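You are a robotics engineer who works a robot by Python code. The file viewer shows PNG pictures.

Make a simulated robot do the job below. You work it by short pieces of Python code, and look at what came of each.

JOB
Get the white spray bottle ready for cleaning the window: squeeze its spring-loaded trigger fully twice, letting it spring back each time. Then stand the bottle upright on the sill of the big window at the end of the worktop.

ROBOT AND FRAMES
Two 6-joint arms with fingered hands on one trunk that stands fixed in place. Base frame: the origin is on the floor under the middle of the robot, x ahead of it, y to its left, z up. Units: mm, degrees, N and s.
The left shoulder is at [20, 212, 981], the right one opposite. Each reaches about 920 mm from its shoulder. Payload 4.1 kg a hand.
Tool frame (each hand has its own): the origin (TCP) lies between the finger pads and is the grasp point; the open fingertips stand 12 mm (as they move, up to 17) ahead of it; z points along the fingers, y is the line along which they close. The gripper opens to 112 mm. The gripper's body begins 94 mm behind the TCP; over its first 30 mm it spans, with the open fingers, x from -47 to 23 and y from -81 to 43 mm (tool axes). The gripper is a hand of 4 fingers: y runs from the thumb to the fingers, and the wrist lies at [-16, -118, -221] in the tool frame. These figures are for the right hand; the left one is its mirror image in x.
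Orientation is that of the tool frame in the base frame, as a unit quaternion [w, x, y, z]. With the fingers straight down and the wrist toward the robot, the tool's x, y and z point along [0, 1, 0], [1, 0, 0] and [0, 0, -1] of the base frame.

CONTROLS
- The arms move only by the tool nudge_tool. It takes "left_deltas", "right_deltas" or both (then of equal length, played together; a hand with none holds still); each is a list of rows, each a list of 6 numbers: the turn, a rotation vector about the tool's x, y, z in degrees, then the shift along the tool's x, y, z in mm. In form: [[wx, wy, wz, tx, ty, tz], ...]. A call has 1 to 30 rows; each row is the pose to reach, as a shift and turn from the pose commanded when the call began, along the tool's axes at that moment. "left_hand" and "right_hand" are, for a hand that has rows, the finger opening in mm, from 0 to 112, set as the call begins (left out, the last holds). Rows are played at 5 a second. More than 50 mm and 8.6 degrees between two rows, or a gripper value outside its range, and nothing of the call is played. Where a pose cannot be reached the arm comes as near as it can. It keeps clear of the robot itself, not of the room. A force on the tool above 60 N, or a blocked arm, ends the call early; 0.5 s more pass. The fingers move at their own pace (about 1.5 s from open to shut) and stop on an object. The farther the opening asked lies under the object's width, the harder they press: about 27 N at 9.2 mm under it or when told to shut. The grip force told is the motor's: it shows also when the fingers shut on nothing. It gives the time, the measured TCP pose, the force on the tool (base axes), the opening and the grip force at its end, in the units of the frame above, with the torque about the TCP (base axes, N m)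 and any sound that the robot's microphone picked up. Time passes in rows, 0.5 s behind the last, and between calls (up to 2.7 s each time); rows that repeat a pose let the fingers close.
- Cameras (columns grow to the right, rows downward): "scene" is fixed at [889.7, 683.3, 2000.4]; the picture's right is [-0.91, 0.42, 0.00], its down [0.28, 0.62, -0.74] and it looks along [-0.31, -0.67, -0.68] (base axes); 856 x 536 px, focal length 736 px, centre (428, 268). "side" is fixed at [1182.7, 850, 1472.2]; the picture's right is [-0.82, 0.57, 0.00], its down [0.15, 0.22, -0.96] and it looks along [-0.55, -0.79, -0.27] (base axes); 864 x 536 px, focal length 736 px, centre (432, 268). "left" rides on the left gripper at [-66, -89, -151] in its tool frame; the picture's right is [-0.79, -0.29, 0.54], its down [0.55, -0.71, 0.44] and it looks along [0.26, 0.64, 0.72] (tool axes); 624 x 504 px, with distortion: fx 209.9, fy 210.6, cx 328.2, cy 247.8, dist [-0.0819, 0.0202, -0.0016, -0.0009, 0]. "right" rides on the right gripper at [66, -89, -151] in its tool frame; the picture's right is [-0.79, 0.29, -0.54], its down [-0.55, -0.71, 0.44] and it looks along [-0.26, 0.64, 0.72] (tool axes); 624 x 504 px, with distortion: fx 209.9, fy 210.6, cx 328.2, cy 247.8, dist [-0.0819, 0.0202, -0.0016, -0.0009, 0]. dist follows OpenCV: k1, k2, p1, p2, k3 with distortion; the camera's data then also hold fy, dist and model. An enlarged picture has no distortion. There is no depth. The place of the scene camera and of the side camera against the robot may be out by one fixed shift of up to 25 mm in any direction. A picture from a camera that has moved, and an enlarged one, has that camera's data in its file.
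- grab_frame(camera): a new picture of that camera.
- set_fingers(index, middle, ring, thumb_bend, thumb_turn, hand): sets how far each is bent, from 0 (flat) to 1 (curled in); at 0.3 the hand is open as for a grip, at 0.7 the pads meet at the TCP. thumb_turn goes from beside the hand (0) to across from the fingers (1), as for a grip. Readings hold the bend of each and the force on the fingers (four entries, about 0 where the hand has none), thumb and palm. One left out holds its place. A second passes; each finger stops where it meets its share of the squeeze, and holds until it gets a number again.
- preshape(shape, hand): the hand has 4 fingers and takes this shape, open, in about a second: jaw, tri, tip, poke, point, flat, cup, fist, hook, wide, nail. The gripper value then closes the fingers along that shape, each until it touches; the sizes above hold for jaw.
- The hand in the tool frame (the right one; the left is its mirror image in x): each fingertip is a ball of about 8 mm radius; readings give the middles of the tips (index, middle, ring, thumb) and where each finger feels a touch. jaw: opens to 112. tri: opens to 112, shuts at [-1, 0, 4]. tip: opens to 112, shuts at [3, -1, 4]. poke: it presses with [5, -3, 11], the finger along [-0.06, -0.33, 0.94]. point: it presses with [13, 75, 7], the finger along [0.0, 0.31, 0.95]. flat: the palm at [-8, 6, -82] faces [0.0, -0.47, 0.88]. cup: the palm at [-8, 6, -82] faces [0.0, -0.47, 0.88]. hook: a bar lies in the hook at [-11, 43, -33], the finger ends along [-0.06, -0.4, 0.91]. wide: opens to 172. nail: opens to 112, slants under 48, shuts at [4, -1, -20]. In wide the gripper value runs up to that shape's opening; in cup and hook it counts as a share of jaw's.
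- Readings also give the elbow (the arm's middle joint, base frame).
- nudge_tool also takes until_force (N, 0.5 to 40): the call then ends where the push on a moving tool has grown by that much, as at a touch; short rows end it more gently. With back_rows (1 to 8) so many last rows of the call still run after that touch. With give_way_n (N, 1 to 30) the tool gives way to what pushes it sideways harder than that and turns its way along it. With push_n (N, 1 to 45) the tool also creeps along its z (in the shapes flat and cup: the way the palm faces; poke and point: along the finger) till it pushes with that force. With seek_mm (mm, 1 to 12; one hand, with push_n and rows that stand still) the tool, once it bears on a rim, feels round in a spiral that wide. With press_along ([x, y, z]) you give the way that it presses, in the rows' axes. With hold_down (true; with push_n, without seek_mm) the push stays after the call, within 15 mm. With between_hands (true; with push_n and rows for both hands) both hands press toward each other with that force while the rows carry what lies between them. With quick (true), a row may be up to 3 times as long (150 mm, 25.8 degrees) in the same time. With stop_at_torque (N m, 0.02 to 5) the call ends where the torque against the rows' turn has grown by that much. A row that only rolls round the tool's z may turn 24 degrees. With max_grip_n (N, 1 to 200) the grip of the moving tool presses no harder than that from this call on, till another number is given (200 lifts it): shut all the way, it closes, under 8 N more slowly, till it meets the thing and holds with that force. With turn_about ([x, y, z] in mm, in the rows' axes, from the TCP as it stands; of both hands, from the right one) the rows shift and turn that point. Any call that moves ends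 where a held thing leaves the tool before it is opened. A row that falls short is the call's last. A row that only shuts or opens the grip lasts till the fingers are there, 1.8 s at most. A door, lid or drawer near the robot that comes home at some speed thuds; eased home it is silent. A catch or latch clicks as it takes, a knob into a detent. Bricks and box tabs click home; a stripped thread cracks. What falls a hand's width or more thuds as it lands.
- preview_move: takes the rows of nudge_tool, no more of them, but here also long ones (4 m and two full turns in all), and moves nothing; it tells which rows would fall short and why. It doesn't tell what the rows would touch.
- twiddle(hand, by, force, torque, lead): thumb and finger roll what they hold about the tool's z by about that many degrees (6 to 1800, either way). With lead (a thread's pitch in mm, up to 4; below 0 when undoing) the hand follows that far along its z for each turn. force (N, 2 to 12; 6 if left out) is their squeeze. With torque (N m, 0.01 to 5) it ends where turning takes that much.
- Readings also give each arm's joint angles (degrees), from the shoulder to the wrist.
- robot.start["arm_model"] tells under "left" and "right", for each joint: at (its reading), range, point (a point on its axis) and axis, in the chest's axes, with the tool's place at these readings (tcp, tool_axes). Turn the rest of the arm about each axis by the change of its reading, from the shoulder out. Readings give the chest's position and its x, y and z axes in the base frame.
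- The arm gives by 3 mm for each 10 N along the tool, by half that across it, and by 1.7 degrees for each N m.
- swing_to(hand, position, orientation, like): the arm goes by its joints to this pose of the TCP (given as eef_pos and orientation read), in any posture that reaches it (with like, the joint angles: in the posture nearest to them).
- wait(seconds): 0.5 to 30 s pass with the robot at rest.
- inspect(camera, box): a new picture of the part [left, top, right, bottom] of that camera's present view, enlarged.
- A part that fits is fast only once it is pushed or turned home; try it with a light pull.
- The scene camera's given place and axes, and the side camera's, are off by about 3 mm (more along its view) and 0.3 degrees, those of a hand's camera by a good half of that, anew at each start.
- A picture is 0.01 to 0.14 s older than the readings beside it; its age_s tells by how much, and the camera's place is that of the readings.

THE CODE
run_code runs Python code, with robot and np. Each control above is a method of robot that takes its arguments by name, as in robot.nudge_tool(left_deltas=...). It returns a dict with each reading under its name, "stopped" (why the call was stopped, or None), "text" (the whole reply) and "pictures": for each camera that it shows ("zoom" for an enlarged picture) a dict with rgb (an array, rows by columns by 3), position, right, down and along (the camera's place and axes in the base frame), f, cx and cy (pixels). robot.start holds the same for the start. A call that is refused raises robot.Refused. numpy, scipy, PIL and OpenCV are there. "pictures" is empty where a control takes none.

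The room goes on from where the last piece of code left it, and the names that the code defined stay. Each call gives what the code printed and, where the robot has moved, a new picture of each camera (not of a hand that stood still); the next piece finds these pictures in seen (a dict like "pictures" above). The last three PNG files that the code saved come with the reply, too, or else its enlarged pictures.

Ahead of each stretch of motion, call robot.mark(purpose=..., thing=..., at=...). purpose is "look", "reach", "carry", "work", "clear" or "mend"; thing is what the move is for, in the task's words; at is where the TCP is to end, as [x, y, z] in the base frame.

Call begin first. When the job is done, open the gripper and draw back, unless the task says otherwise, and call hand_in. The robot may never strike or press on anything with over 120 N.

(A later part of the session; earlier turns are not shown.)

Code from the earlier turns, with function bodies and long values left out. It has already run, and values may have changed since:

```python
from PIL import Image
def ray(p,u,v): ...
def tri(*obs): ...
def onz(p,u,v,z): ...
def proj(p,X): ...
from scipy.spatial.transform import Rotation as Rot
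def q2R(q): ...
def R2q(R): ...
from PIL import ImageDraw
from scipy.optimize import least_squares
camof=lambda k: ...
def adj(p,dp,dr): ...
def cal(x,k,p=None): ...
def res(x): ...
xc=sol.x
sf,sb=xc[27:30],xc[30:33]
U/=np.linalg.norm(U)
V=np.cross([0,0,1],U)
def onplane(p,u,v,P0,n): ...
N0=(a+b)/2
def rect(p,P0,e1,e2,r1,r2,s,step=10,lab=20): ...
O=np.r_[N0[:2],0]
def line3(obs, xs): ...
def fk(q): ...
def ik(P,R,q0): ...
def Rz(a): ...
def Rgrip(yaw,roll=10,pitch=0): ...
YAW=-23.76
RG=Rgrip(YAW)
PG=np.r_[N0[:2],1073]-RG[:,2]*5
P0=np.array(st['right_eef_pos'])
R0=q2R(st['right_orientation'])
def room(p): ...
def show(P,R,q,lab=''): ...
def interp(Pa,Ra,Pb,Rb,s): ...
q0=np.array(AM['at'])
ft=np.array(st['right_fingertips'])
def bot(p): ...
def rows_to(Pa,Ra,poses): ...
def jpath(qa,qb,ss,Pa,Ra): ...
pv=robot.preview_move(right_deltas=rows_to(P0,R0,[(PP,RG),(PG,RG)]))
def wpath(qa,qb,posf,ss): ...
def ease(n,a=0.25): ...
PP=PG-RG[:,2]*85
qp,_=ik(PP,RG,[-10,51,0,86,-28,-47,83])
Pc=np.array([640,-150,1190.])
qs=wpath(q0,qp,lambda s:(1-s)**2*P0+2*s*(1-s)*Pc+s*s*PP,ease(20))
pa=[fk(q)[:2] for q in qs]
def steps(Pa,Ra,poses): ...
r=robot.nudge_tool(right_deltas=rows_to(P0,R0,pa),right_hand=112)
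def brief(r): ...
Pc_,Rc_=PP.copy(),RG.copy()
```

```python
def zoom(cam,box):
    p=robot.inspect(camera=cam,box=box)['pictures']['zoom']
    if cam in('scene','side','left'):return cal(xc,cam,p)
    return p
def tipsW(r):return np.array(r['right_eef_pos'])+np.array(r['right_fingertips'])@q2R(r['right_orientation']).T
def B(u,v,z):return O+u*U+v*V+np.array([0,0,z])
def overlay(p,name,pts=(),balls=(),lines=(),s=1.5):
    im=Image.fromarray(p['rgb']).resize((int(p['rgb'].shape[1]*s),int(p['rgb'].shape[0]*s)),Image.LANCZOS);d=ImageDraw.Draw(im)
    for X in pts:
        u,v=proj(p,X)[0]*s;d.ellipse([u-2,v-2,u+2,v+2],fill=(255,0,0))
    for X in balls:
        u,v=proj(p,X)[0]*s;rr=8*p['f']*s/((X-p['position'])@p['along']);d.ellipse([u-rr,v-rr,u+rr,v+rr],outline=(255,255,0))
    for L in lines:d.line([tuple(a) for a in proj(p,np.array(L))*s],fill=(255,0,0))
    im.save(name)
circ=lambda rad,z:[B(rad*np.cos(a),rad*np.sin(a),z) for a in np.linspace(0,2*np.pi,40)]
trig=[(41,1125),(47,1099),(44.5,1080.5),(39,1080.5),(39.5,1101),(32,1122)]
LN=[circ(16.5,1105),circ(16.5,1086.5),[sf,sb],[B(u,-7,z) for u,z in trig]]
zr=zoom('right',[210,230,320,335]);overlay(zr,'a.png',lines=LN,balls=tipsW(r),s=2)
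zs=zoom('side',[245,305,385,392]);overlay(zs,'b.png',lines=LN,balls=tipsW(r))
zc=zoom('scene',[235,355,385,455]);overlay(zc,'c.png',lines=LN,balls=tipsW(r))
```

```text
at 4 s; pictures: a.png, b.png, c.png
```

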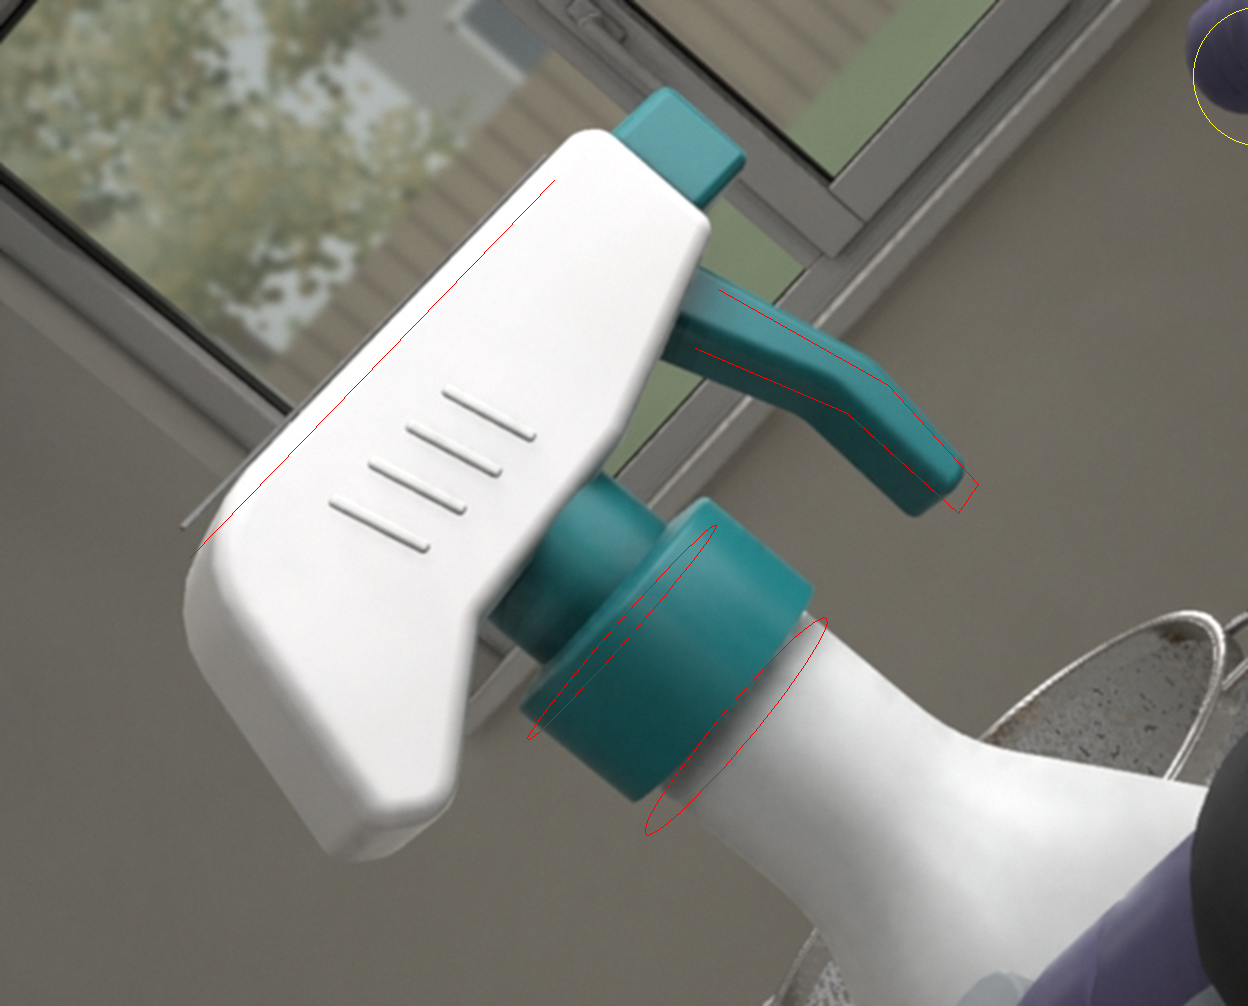

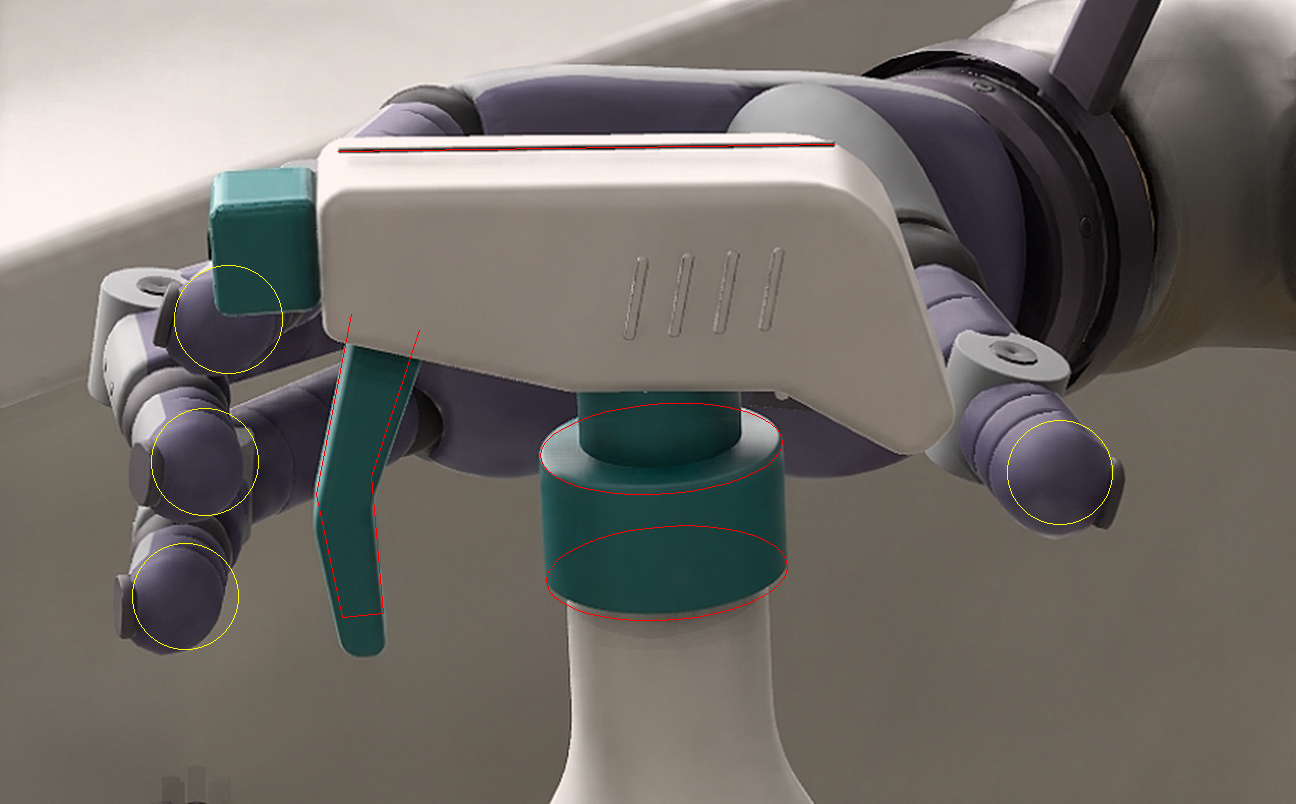

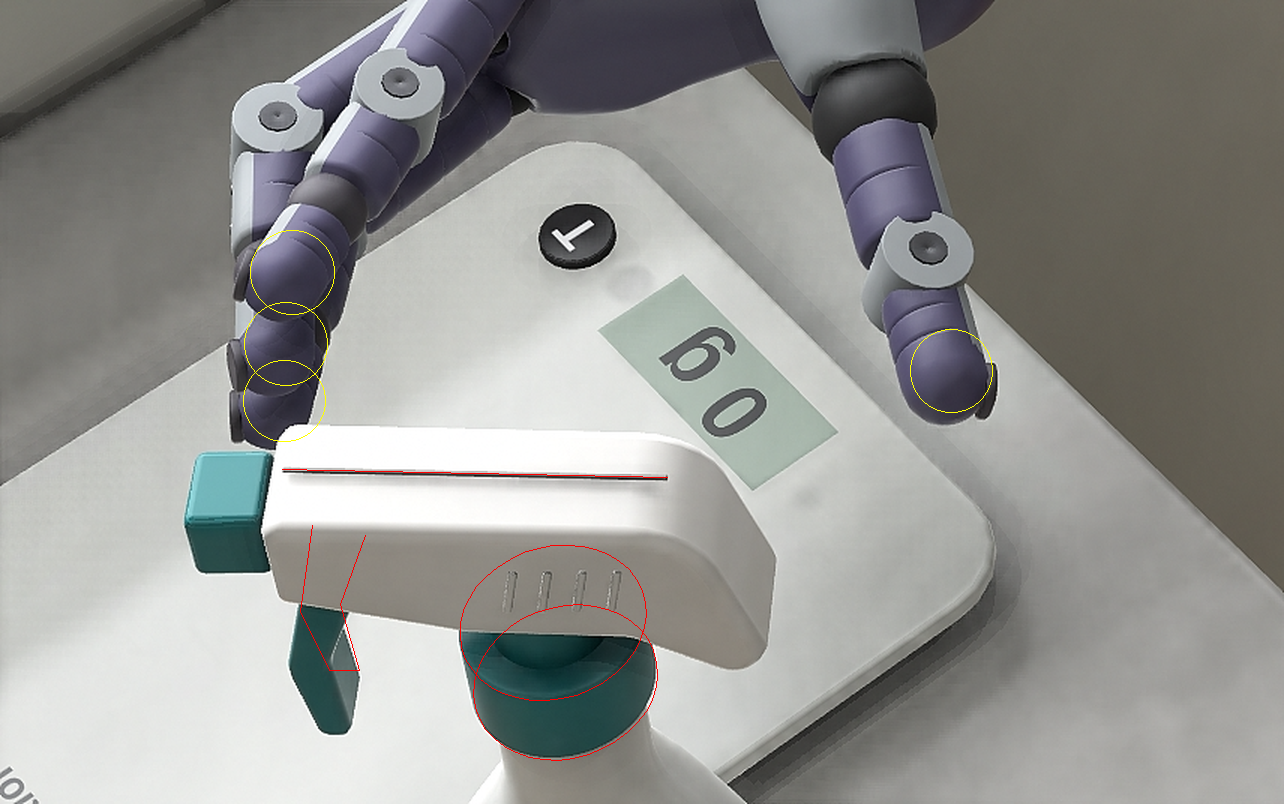

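```python
PG=np.r_[N0[:2],1073.5]-RG[:,2]*5
robot.mark(purpose='reach',thing='white spray bottle',at=PG.round(0).tolist())
pa=[(Pc_+(PG-Pc_)*s,RG) for s in ease(7,0.35)]
r=robot.nudge_tool(right_deltas=rows_to(Pc_,Rc_,pa));Pc_=PG.copy()
brief(r);print([bot(t) for t in tipsW(r)])
if r['stopped'] is None and max(r['right_finger forces'])<0.6:
    r=robot.set_fingers(middle=0.72,ring=0.55,thumb_bend=0.72,hand='right');brief(r);print([bot(t) for t in tipsW(r)])
def look3(r,tag=''):
    overlay(zoom('right',[230,220,370,345]),'a.png',balls=tipsW(r),s=1.5)
    overlay(zoom('side',[250,310,380,400]),'b.png',lines=LN,balls=tipsW(r))
    overlay(zoom('scene',[235,385,365,475]),'c.png',lines=LN[:3],balls=tipsW(r))
look3(r)
```

```text
t: 6.3
right_eef_pos: [794.5, 43.0, 1072.9]
right_orientation: [-0.332, 0.555, 0.438, 0.624]
right_ft_force: [-0.2, -0.5, 1.6]
right_ft_torque: [-0.04, 0.0, 0.01]
right_gripper_width: 111.7
right_grasp_force: 0.1
right_shape: jaw
right_bend: [0.3, 0.3, 0.3, 0.3, 0.97]
right_finger forces: [0.0, 0.0, 0.0, 0.1, 0.1, 0.1]
right_fingertips: [[11.8, 63.0, 3.5], [-11.1, 63.7, 3.3], [-34.5, 63.9, -0.5], [-0.1, -63.8, 1.9]]
right_joint angles: [-16.3, 59.6, 0.0, 71.3, -22.1, -38.9, 81.0]
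right_elbow: [343.9, -174.6, 1160.6]
right joints allow a turn about the tool's z of: [30.0, -60.0]
[array([  57.,   -2., 1096.]), array([  62.,   -2., 1073.]), array([  67.,   -6., 1050.]), array([ -65.,   -3., 1061.])]
t: 8.1
right_eef_pos: [797.1, 42.4, 1073.1]
right_orientation: [-0.334, 0.556, 0.436, 0.624]
right_ft_force: [0.0, 0.0, -0.4]
right_mean force: [-0.64, 0.39, -0.1]
right_ft_torque: [0.1, 0.12, 0.0]
right_gripper_width: 64.3
right_grasp_force: 13.8
right_shape: fingers
right_bend: [0.28, 0.56, 0.56, 0.71, 1.0]
right_finger forces: [4.4, 5.7, 3.9, 0.2, 14.2, 0.0]
right_fingertips: [[12.3, 66.1, 2.2], [-11.0, 26.1, 7.9], [-31.0, 27.2, -0.1], [1.0, -12.2, 4.7]]
right_touch: [[14.0, 58.0, -6.3], [-11.1, 19.7, 5.7], [-33.1, 23.5, 0.3], [1.1, -6.2, 3.3]]
right_joint angles: [-16.4, 59.6, 0.0, 71.1, -22.0, -38.6, 81.2]
right_elbow: [343.9, -174.6, 1160.6]
[array([  63.,   -3., 1097.]), array([  28.,    3., 1067.]), array([  32.,   -5., 1047.]), array([ -12.,    0., 1072.])]
at 8 s; pictures: scene, right, side, a.png, b.png, c.png
```

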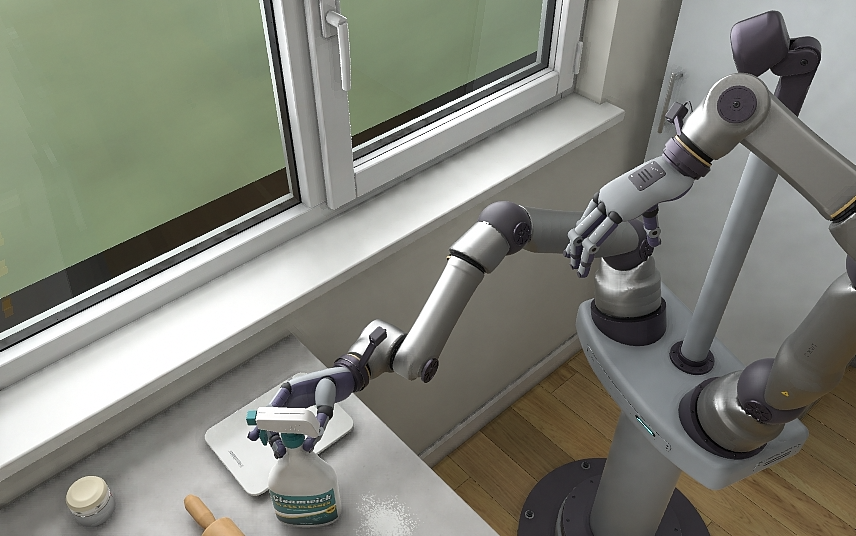

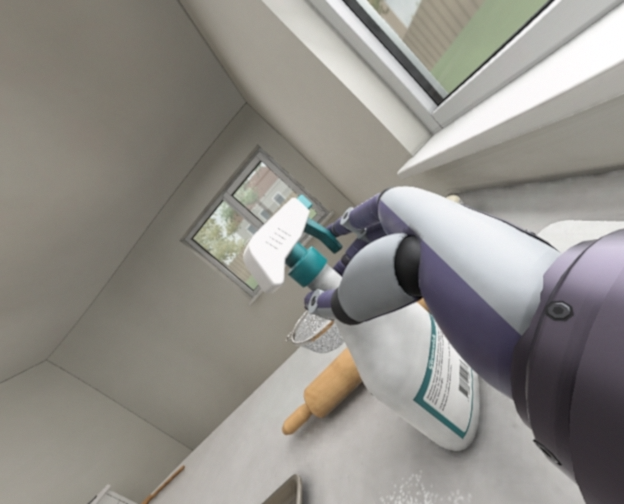

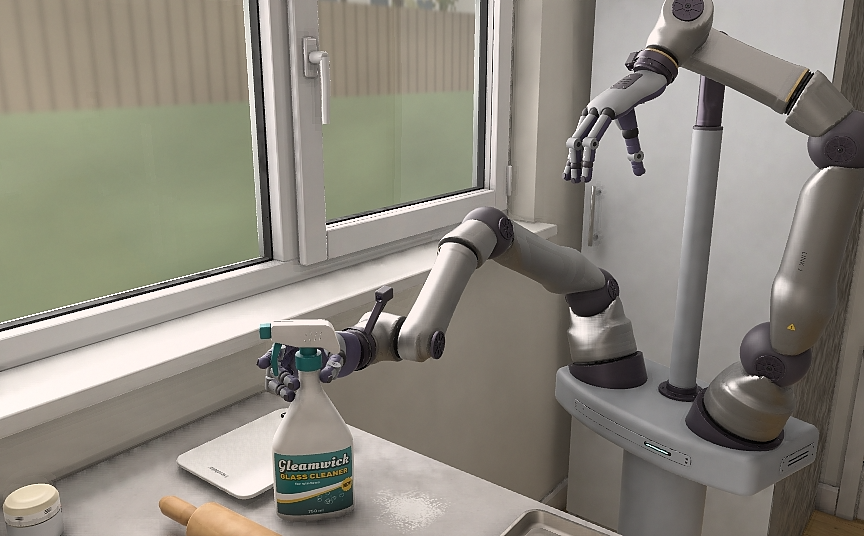

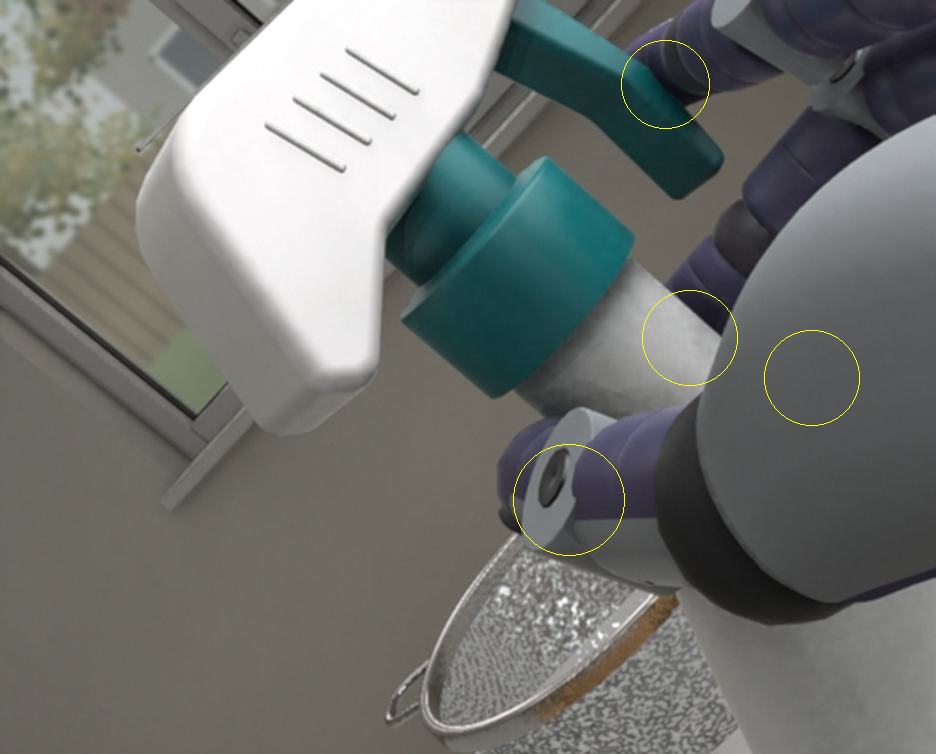

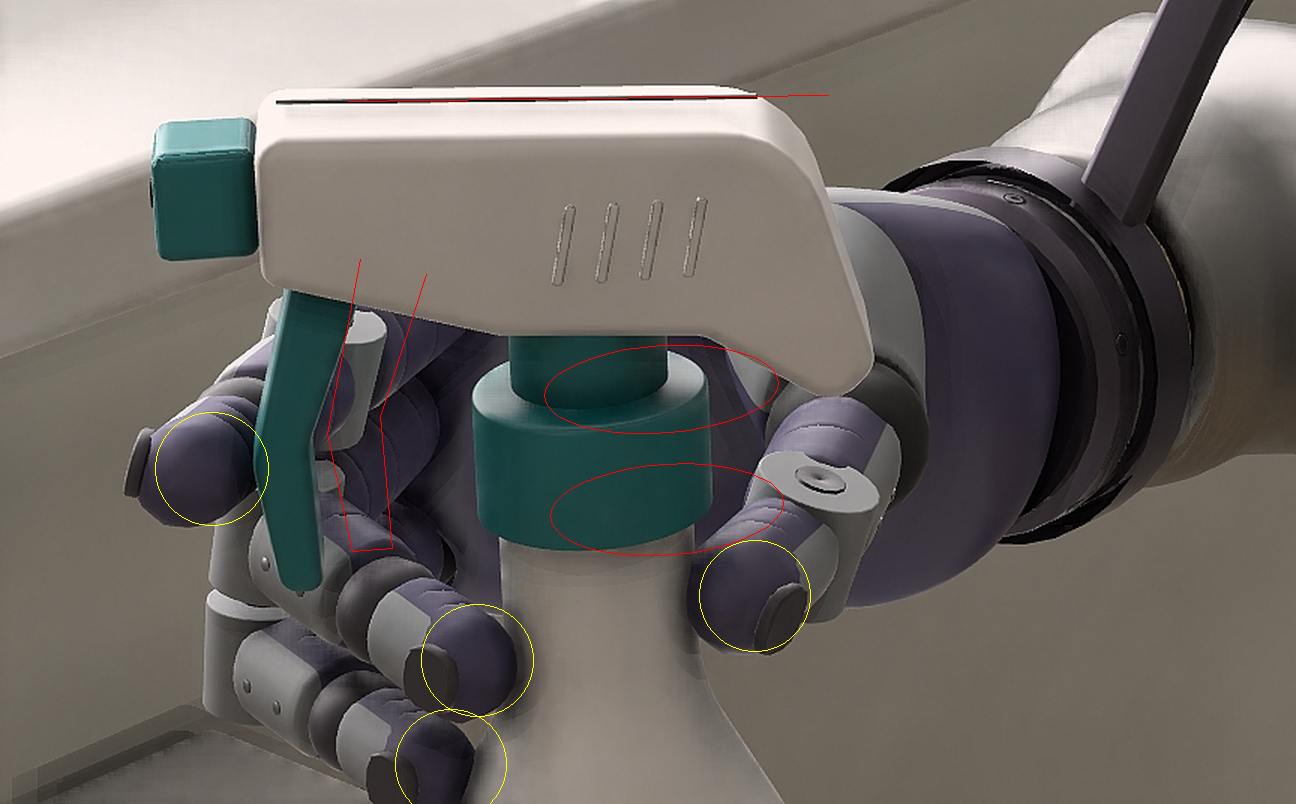

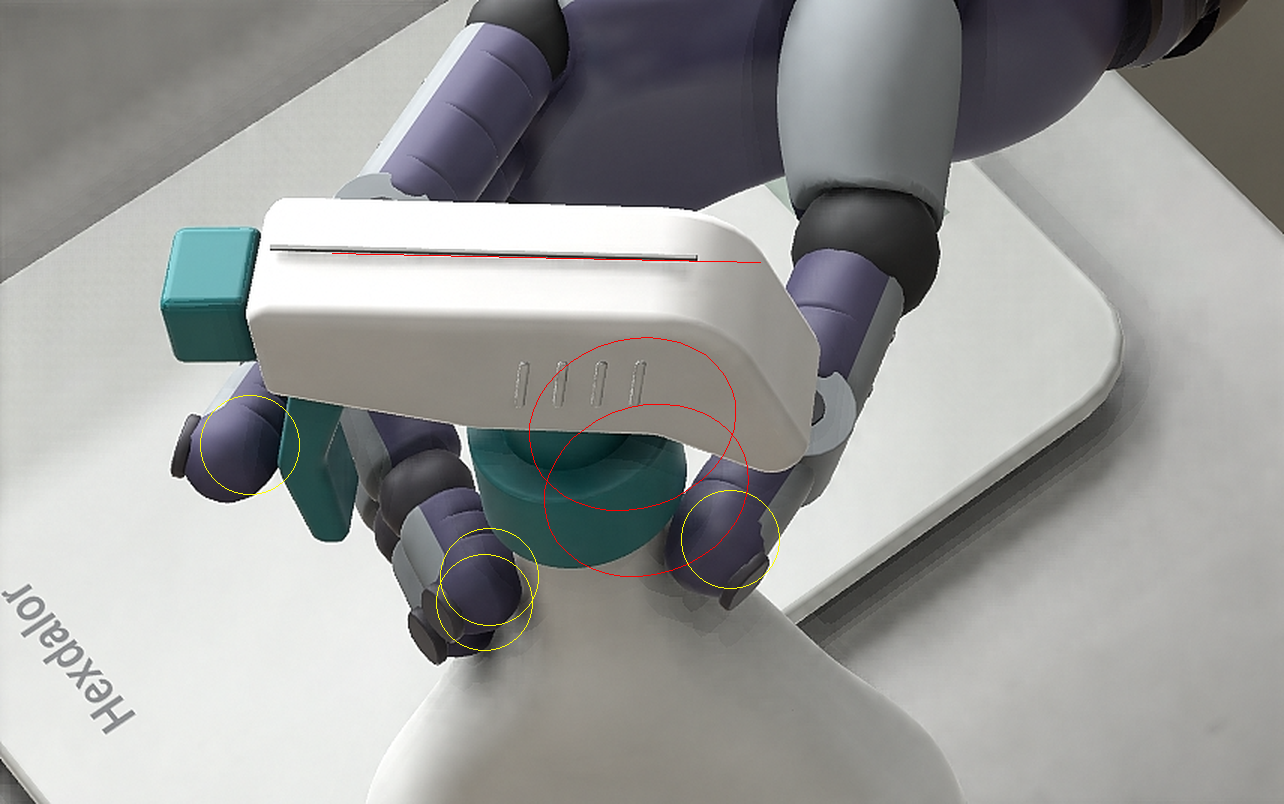

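```python
def sideprof(name):
    p=zoom('side',[245,310,365,390]);im=rect(p,O,U,[0,0,1],(-45,85),(1055,1160),7);im.save(name);return im
i0=sideprof('p0.png')
robot.mark(purpose='work',thing='trigger of the spray bottle',at=PG.round(0).tolist())
r=robot.set_fingers(index=0.68,hand='right');brief(r);print([bot(t) for t in tipsW(r)])
i1=sideprof('p1.png')
Image.fromarray(np.hstack([np.array(i0),np.array(i1)])).save('a.png')
overlay(zoom('right',[230,200,370,325]),'b.png',s=1.5)
overlay(zoom('scene',[235,385,365,475]),'c.png',lines=LN[2:3],balls=tipsW(r))
```

```text
t: 9.0
right_eef_pos: [796.5, 43.5, 1076.9]
right_orientation: [-0.334, 0.555, 0.435, 0.625]
right_ft_force: [-2.4, 1.2, 0.9]
right_mean force: [-1.2, 1.02, -0.36]
right_ft_torque: [0.15, 0.24, 0.04]
right_gripper_width: 66.3
right_grasp_force: 13.1
right_shape: fingers
right_bend: [0.26, 0.54, 0.54, 0.72, 1.0]
right_finger forces: [3.5, 7.4, 0.7, 0.1, 15.8, 0.0]
right_fingertips: [[12.9, 69.4, 1.1], [-11.2, 26.9, 7.0], [-31.0, 31.2, 0.2], [-1.4, -9.6, 4.0]]
right_touch: [[13.1, 59.7, -5.3], [-11.1, 23.0, 5.9], [-32.1, 25.1, 0.7], [-2.7, -5.8, 2.7]]
right_joint angles: [-16.5, 59.4, 0.0, 71.1, -21.9, -38.5, 81.3]
right_elbow: [345.8, -175.1, 1161.0]
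[array([  65.,   -3., 1102.]), array([  28.,    3., 1071.]), array([  35.,   -4., 1052.]), array([ -10.,    0., 1074.])]
at 9 s; pictures: scene, side, a.png, b.png, c.png
```

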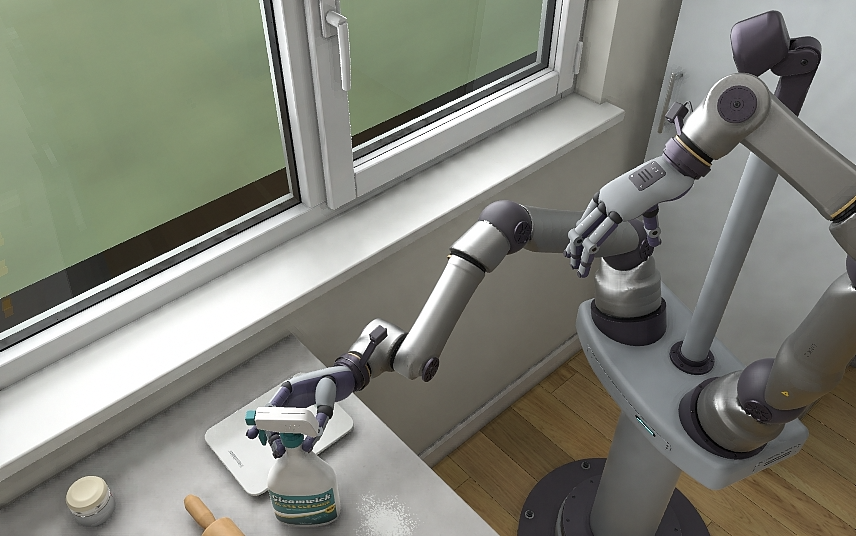

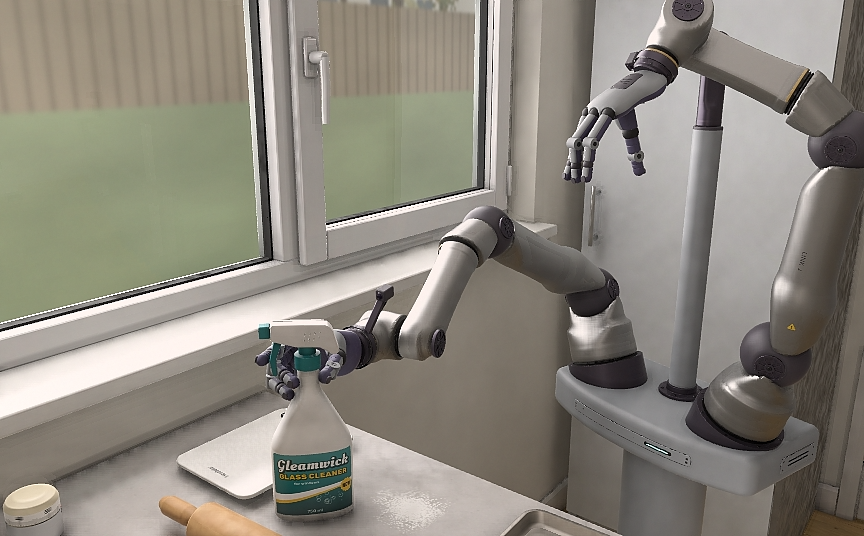

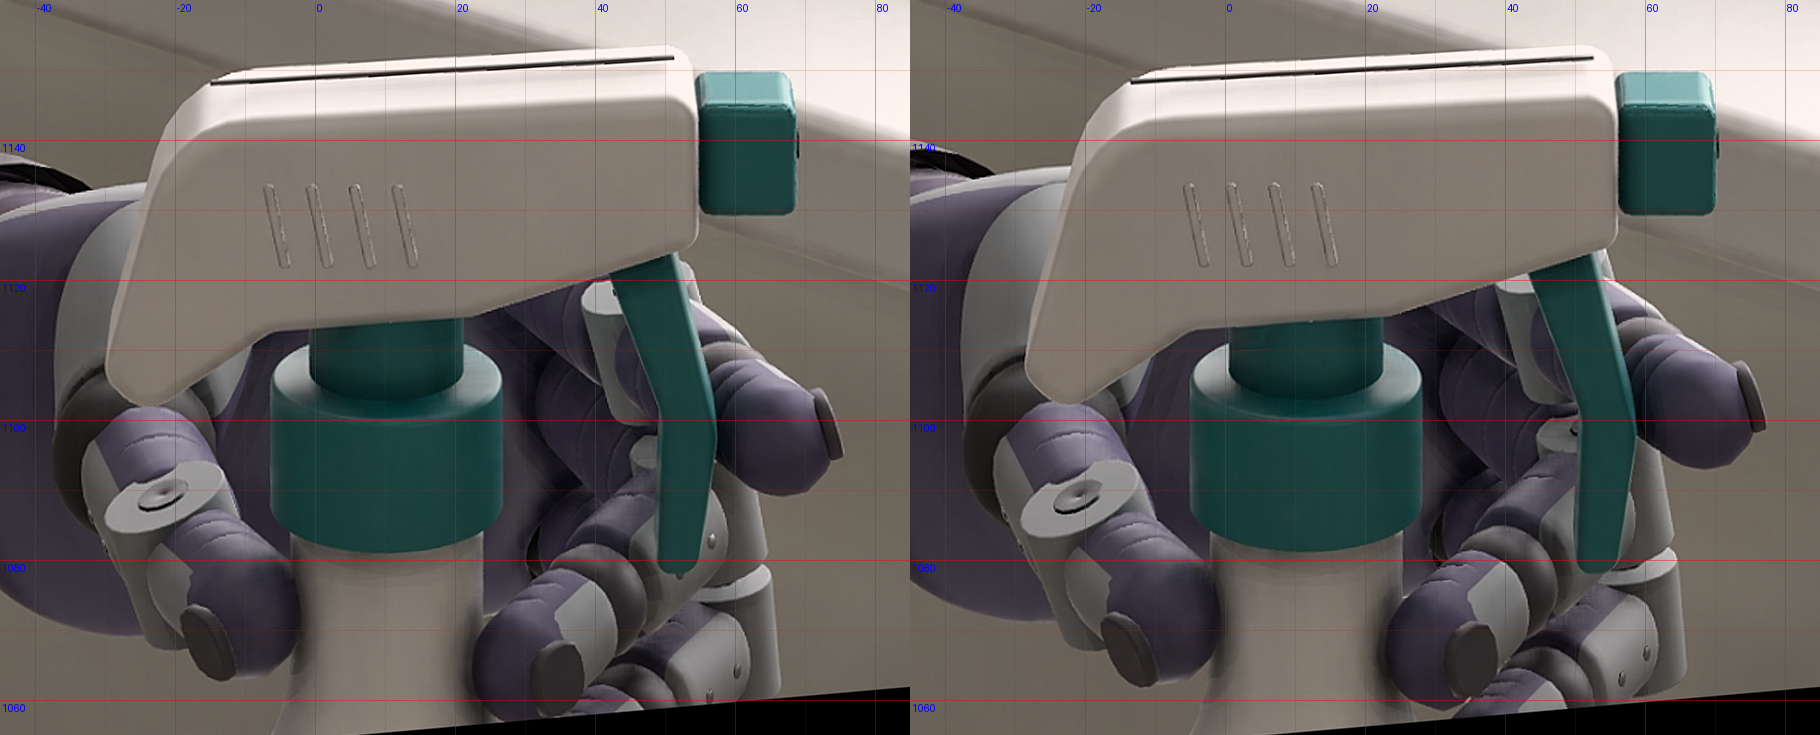

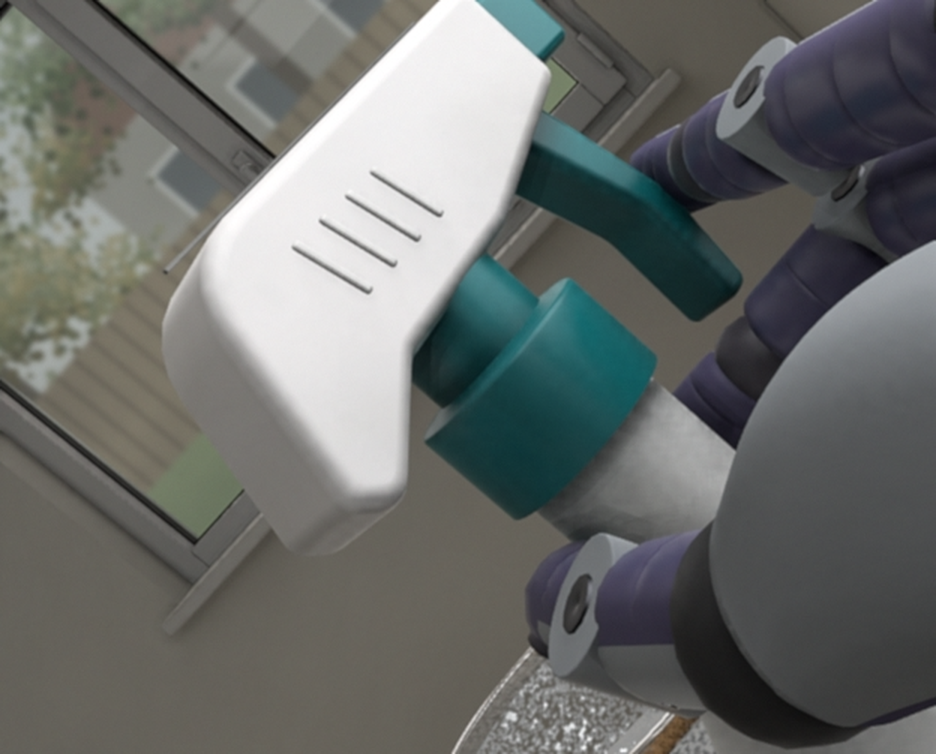

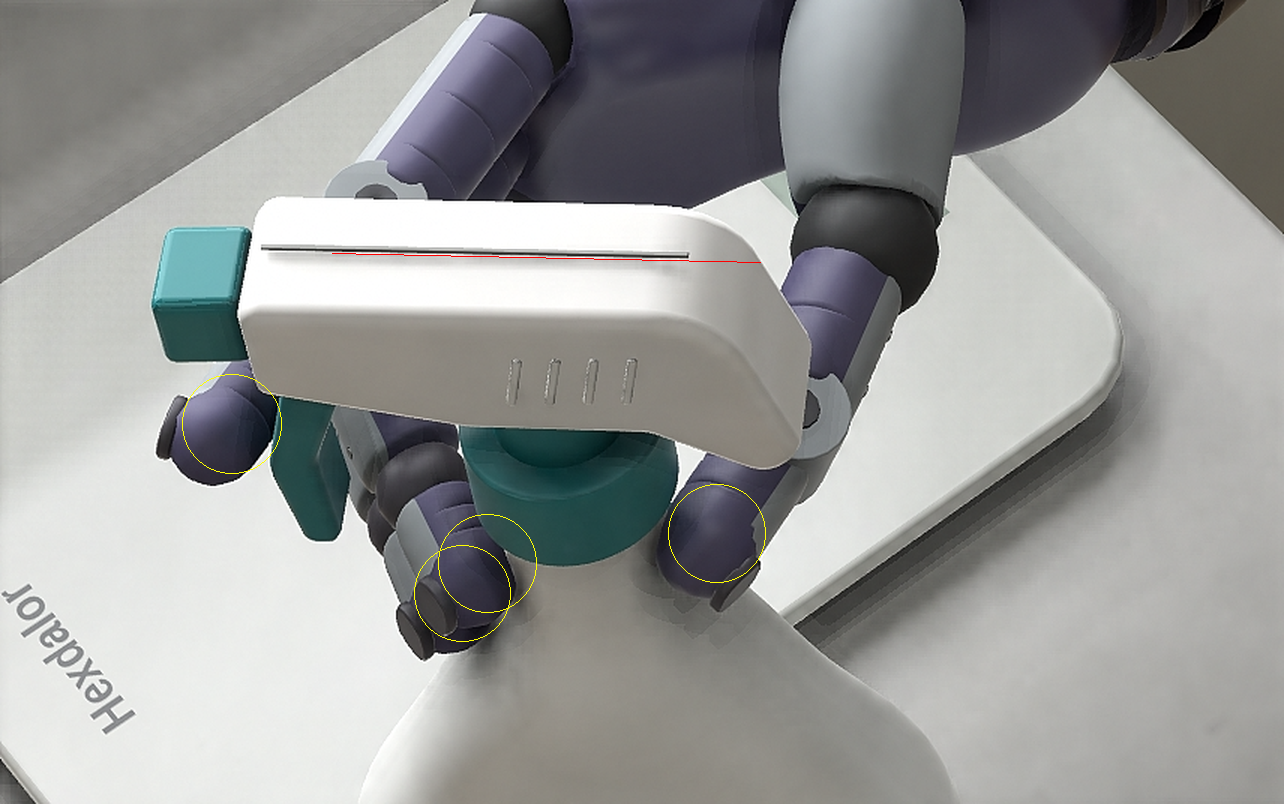

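```python
g=robot.grab_frame(camera='right');print(g['text'])
r=robot.wait(seconds=0.5);brief(r)
sideprof('a.png')
overlay(zoom('scene',[238,400,285,440]),'b.png',s=1)
overlay(zoom('left',[285,150,335,200]),'c.png',s=1.5)
```

```text
taken
t: 9.5
right_eef_pos: [797.3, 43.2, 1078.0]
right_orientation: [-0.334, 0.555, 0.435, 0.625]
right_ft_force: [0.2, 0.7, 3.7]
right_mean force: [-1.47, 1.83, 0.94]
right_ft_torque: [0.12, 0.12, -0.02]
right_gripper_width: 67.1
right_grasp_force: 10.8
right_shape: fingers
right_bend: [0.26, 0.55, 0.55, 0.69, 1.0]
right_finger forces: [2.3, 6.0, 2.1, 0.1, 11.2, 0.0]
right_fingertips: [[12.9, 69.4, 1.1], [-11.2, 26.9, 7.0], [-30.7, 30.2, 1.5], [-2.3, -11.7, 3.3]]
right_touch: [[14.1, 60.4, -5.2], [-9.6, 21.8, 4.6], [-33.4, 24.2, 0.9], [-3.5, -5.3, 2.8]]
right_joint angles: [-16.5, 59.4, 0.0, 71.0, -21.9, -38.5, 81.3]
right_elbow: [345.8, -175.1, 1161.0]
at 10 s; pictures: scene, side, a.png, b.png, c.png
```

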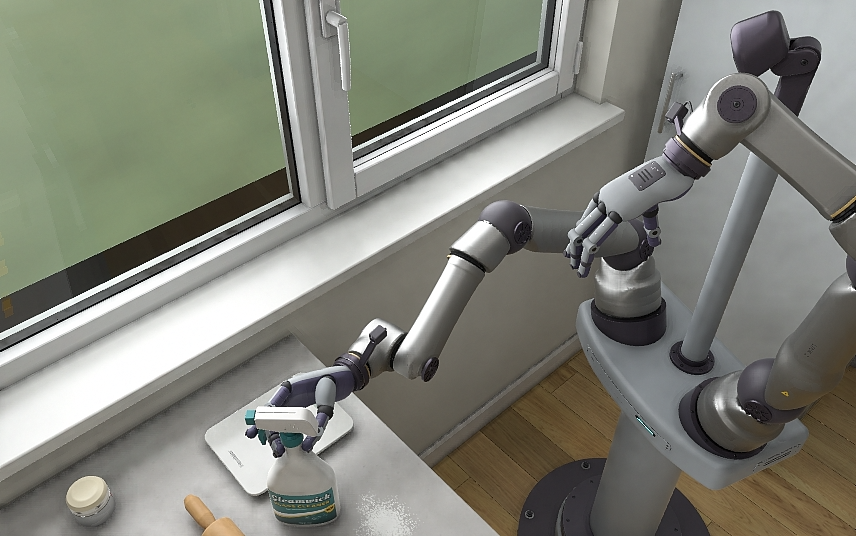

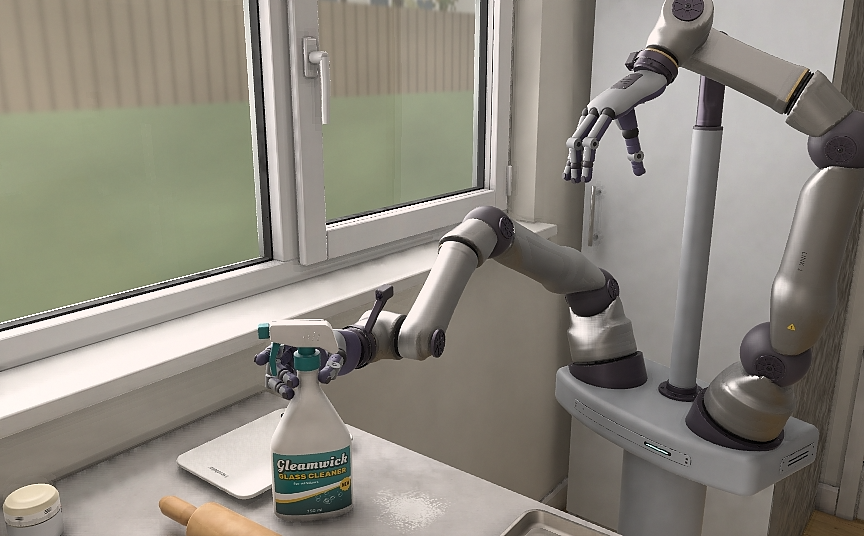

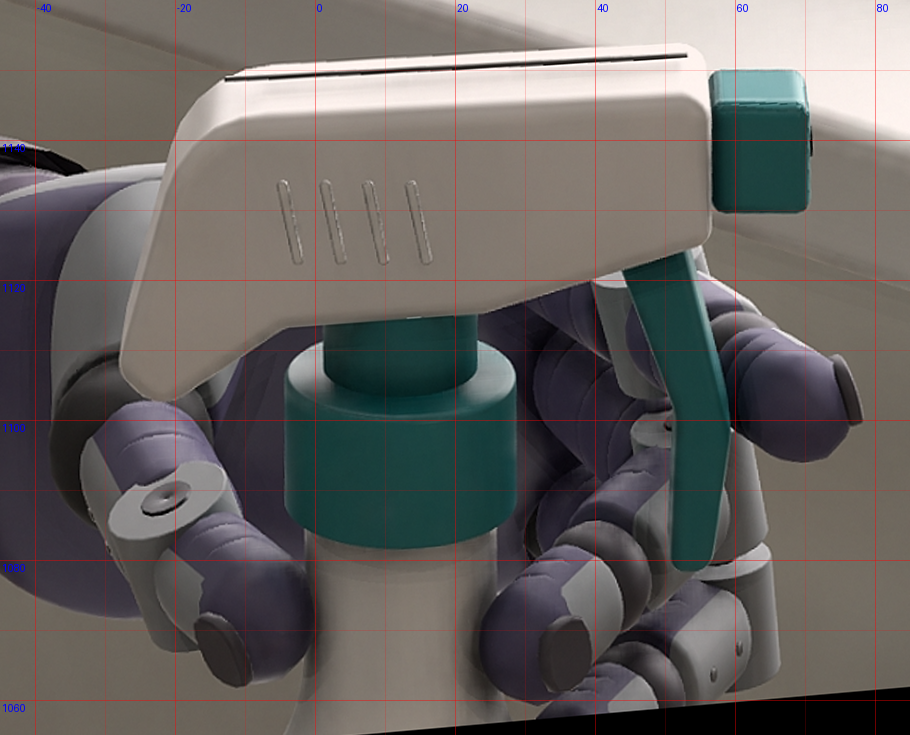

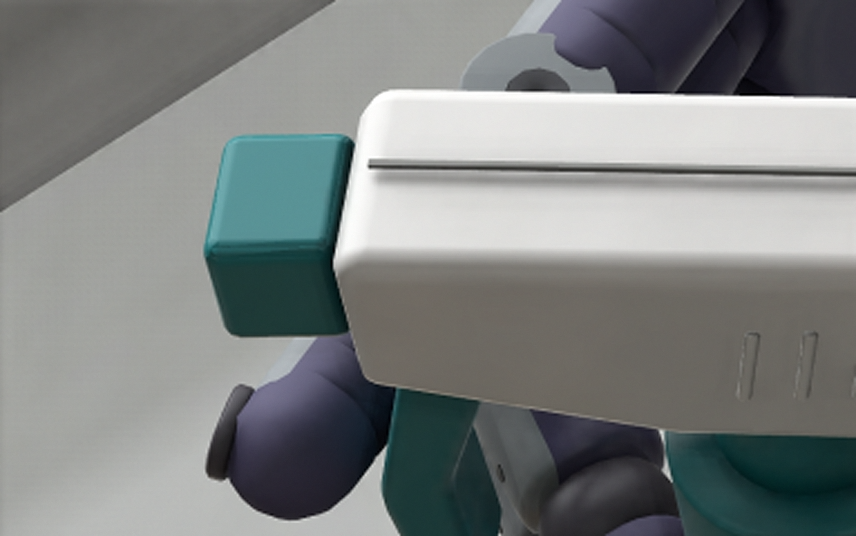

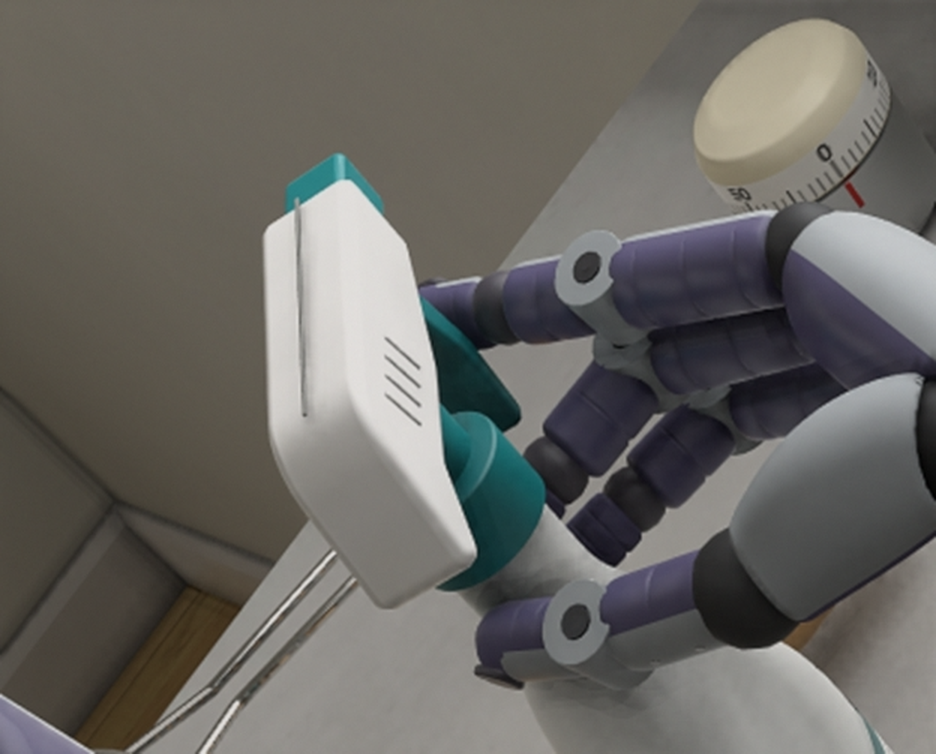

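```python
O0=O.copy();O=O0+U*11.8
robot.mark(purpose='mend',thing='trigger of the spray bottle',at=B(9,-50,1095).round(0).tolist())
r=robot.set_fingers(index=0.2,middle=0.35,ring=0.35,thumb_bend=0.42,hand='right');brief(r)
RS=Rgrip(YAW,roll=0,pitch=10);print(RS.round(2),Rgrip(YAW,roll=0,pitch=-10).round(2))
```

```text
t: 11.5
right_eef_pos: [796.9, 42.4, 1074.8]
right_orientation: [-0.332, 0.555, 0.438, 0.625]
right_ft_force: [-0.5, -0.2, 0.4]
right_mean force: [-0.23, 0.32, 0.17]
right_ft_torque: [-0.02, -0.01, 0.0]
right_gripper_width: 113.2
right_grasp_force: 0.2
right_shape: fingers
right_bend: [0.2, 0.35, 0.35, 0.49, 1.0]
right_finger forces: [0.0, 0.0, 0.0, 0.0, 0.0, 0.0]
right_fingertips: [[13.8, 79.6, -4.0], [-10.9, 56.5, 5.5], [-34.4, 56.8, 0.4], [-15.2, -45.1, 1.6]]
right_joint angles: [-16.4, 59.6, 0.0, 71.1, -22.1, -38.8, 81.0]
right_elbow: [346.2, -173.9, 1160.9]
[[-0.07  0.92  0.4 ]
 [-0.16 -0.4   0.9 ]
 [ 0.98  0.    0.17]] [[ 0.07  0.92  0.4 ]
 [ 0.16 -0.4   0.9 ]
 [ 0.98  0.   -0.17]]
at 12 s; pictures: scene, right, side
```

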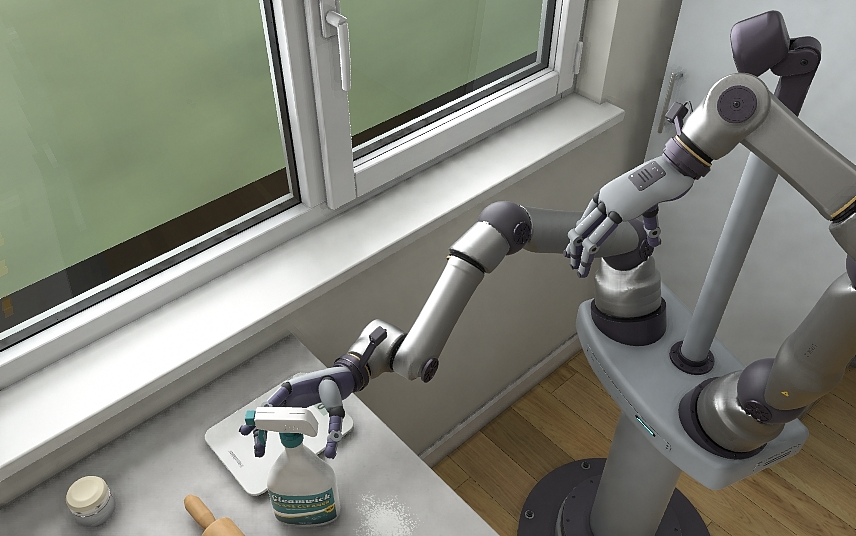

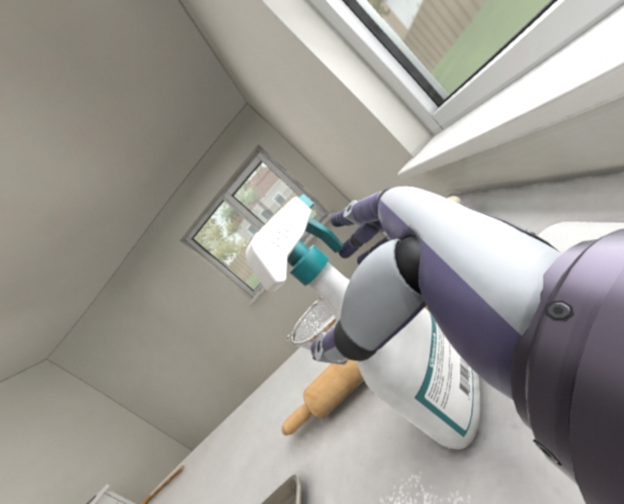

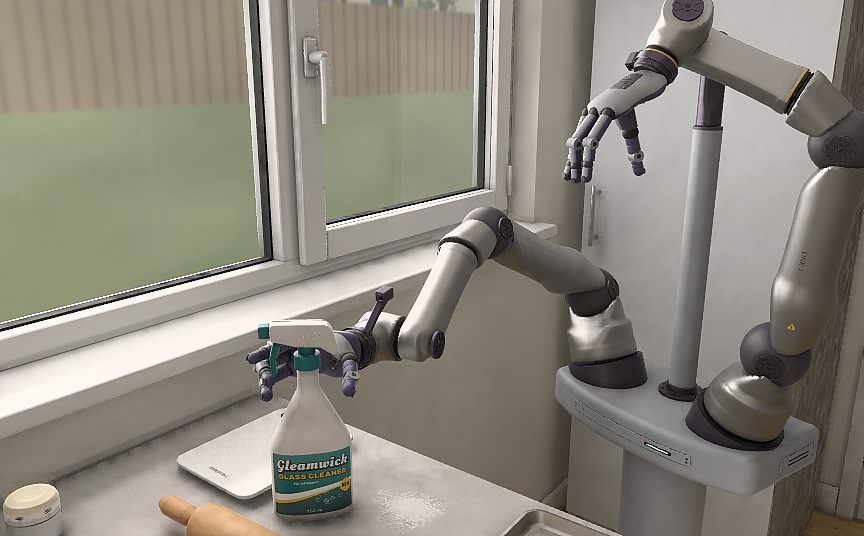

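```python
RS=Rgrip(YAW,roll=0,pitch=-12)
PS=B(9,0,1089.5)-RS[:,2]*7
PB=PS-RS[:,2]*44
pa=[]
for s in ease(6,0.35):
    P,R=interp(Pc_,Rc_,PB,RS,s);P[2]=Pc_[2]+(PB[2]-Pc_[2])*s**2.2;pa.append((P,R))
robot.mark(purpose='mend',thing='trigger of the spray bottle',at=PB.round(0).tolist())
r=robot.nudge_tool(right_deltas=rows_to(Pc_,Rc_,pa));Pc_,Rc_=PB.copy(),RS.copy();print(PB,r['right_eef_pos'],r['stopped'],r['right_finger forces'])
r=robot.preshape(shape='tip',hand='right');brief(r);print([bot(t) for t in tipsW(r)])
def mk():
    global LN
    LN=[circ(16.5,1105),circ(16.5,1087),[B(41.2,0,1151.1),B(-25.1,0,1147.7)],[B(u,7,z) for u,z in trig]]
mk()
overlay(zoom('right',[210,200,370,345]),'a.png',balls=tipsW(r),lines=LN[:3],s=1.5)
overlay(zoom('side',[240,305,385,402]),'b.png',lines=LN,balls=tipsW(r))
overlay(zoom('scene',[230,365,375,465]),'c.png',lines=LN,balls=tipsW(r))
```

```text
[ 797.75458851   -7.26433873 1100.10349623] [798.1, -8.6, 1099.9] None [0.0, 0.0, 0.1, 0.0, 0.0, 0.1]
t: 14.1
right_eef_pos: [798.1, -8.3, 1100.0]
right_orientation: [-0.345, 0.649, 0.427, 0.527]
right_ft_force: [0.9, 0.0, -0.3]
right_ft_torque: [-0.02, 0.0, -0.04]
right_gripper_width: 102.7
right_grasp_force: 0.1
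right_shape: tip
right_bend: [0.31, 0.9, 0.89, 0.34, 0.98]
right_finger forces: [0.0, 0.0, 0.0, 0.0, 0.1, 0.1]
right_fingertips: [[12.0, 61.7, 3.6], [-10.9, -14.1, -33.1], [-27.0, -18.0, -37.2], [0.1, -64.2, 2.2]]
right_joint angles: [-14.5, 50.6, 0.0, 71.2, -35.9, -15.9, 95.9]
right_elbow: [316.5, -210.8, 1205.5]
[array([  71.,  -44., 1111.]), array([  -4.,  -85., 1096.]), array([  -8.,  -93., 1081.]), array([ -54.,  -49., 1099.])]
at 15 s; pictures: scene, right, side, a.png, b.png, c.png
```

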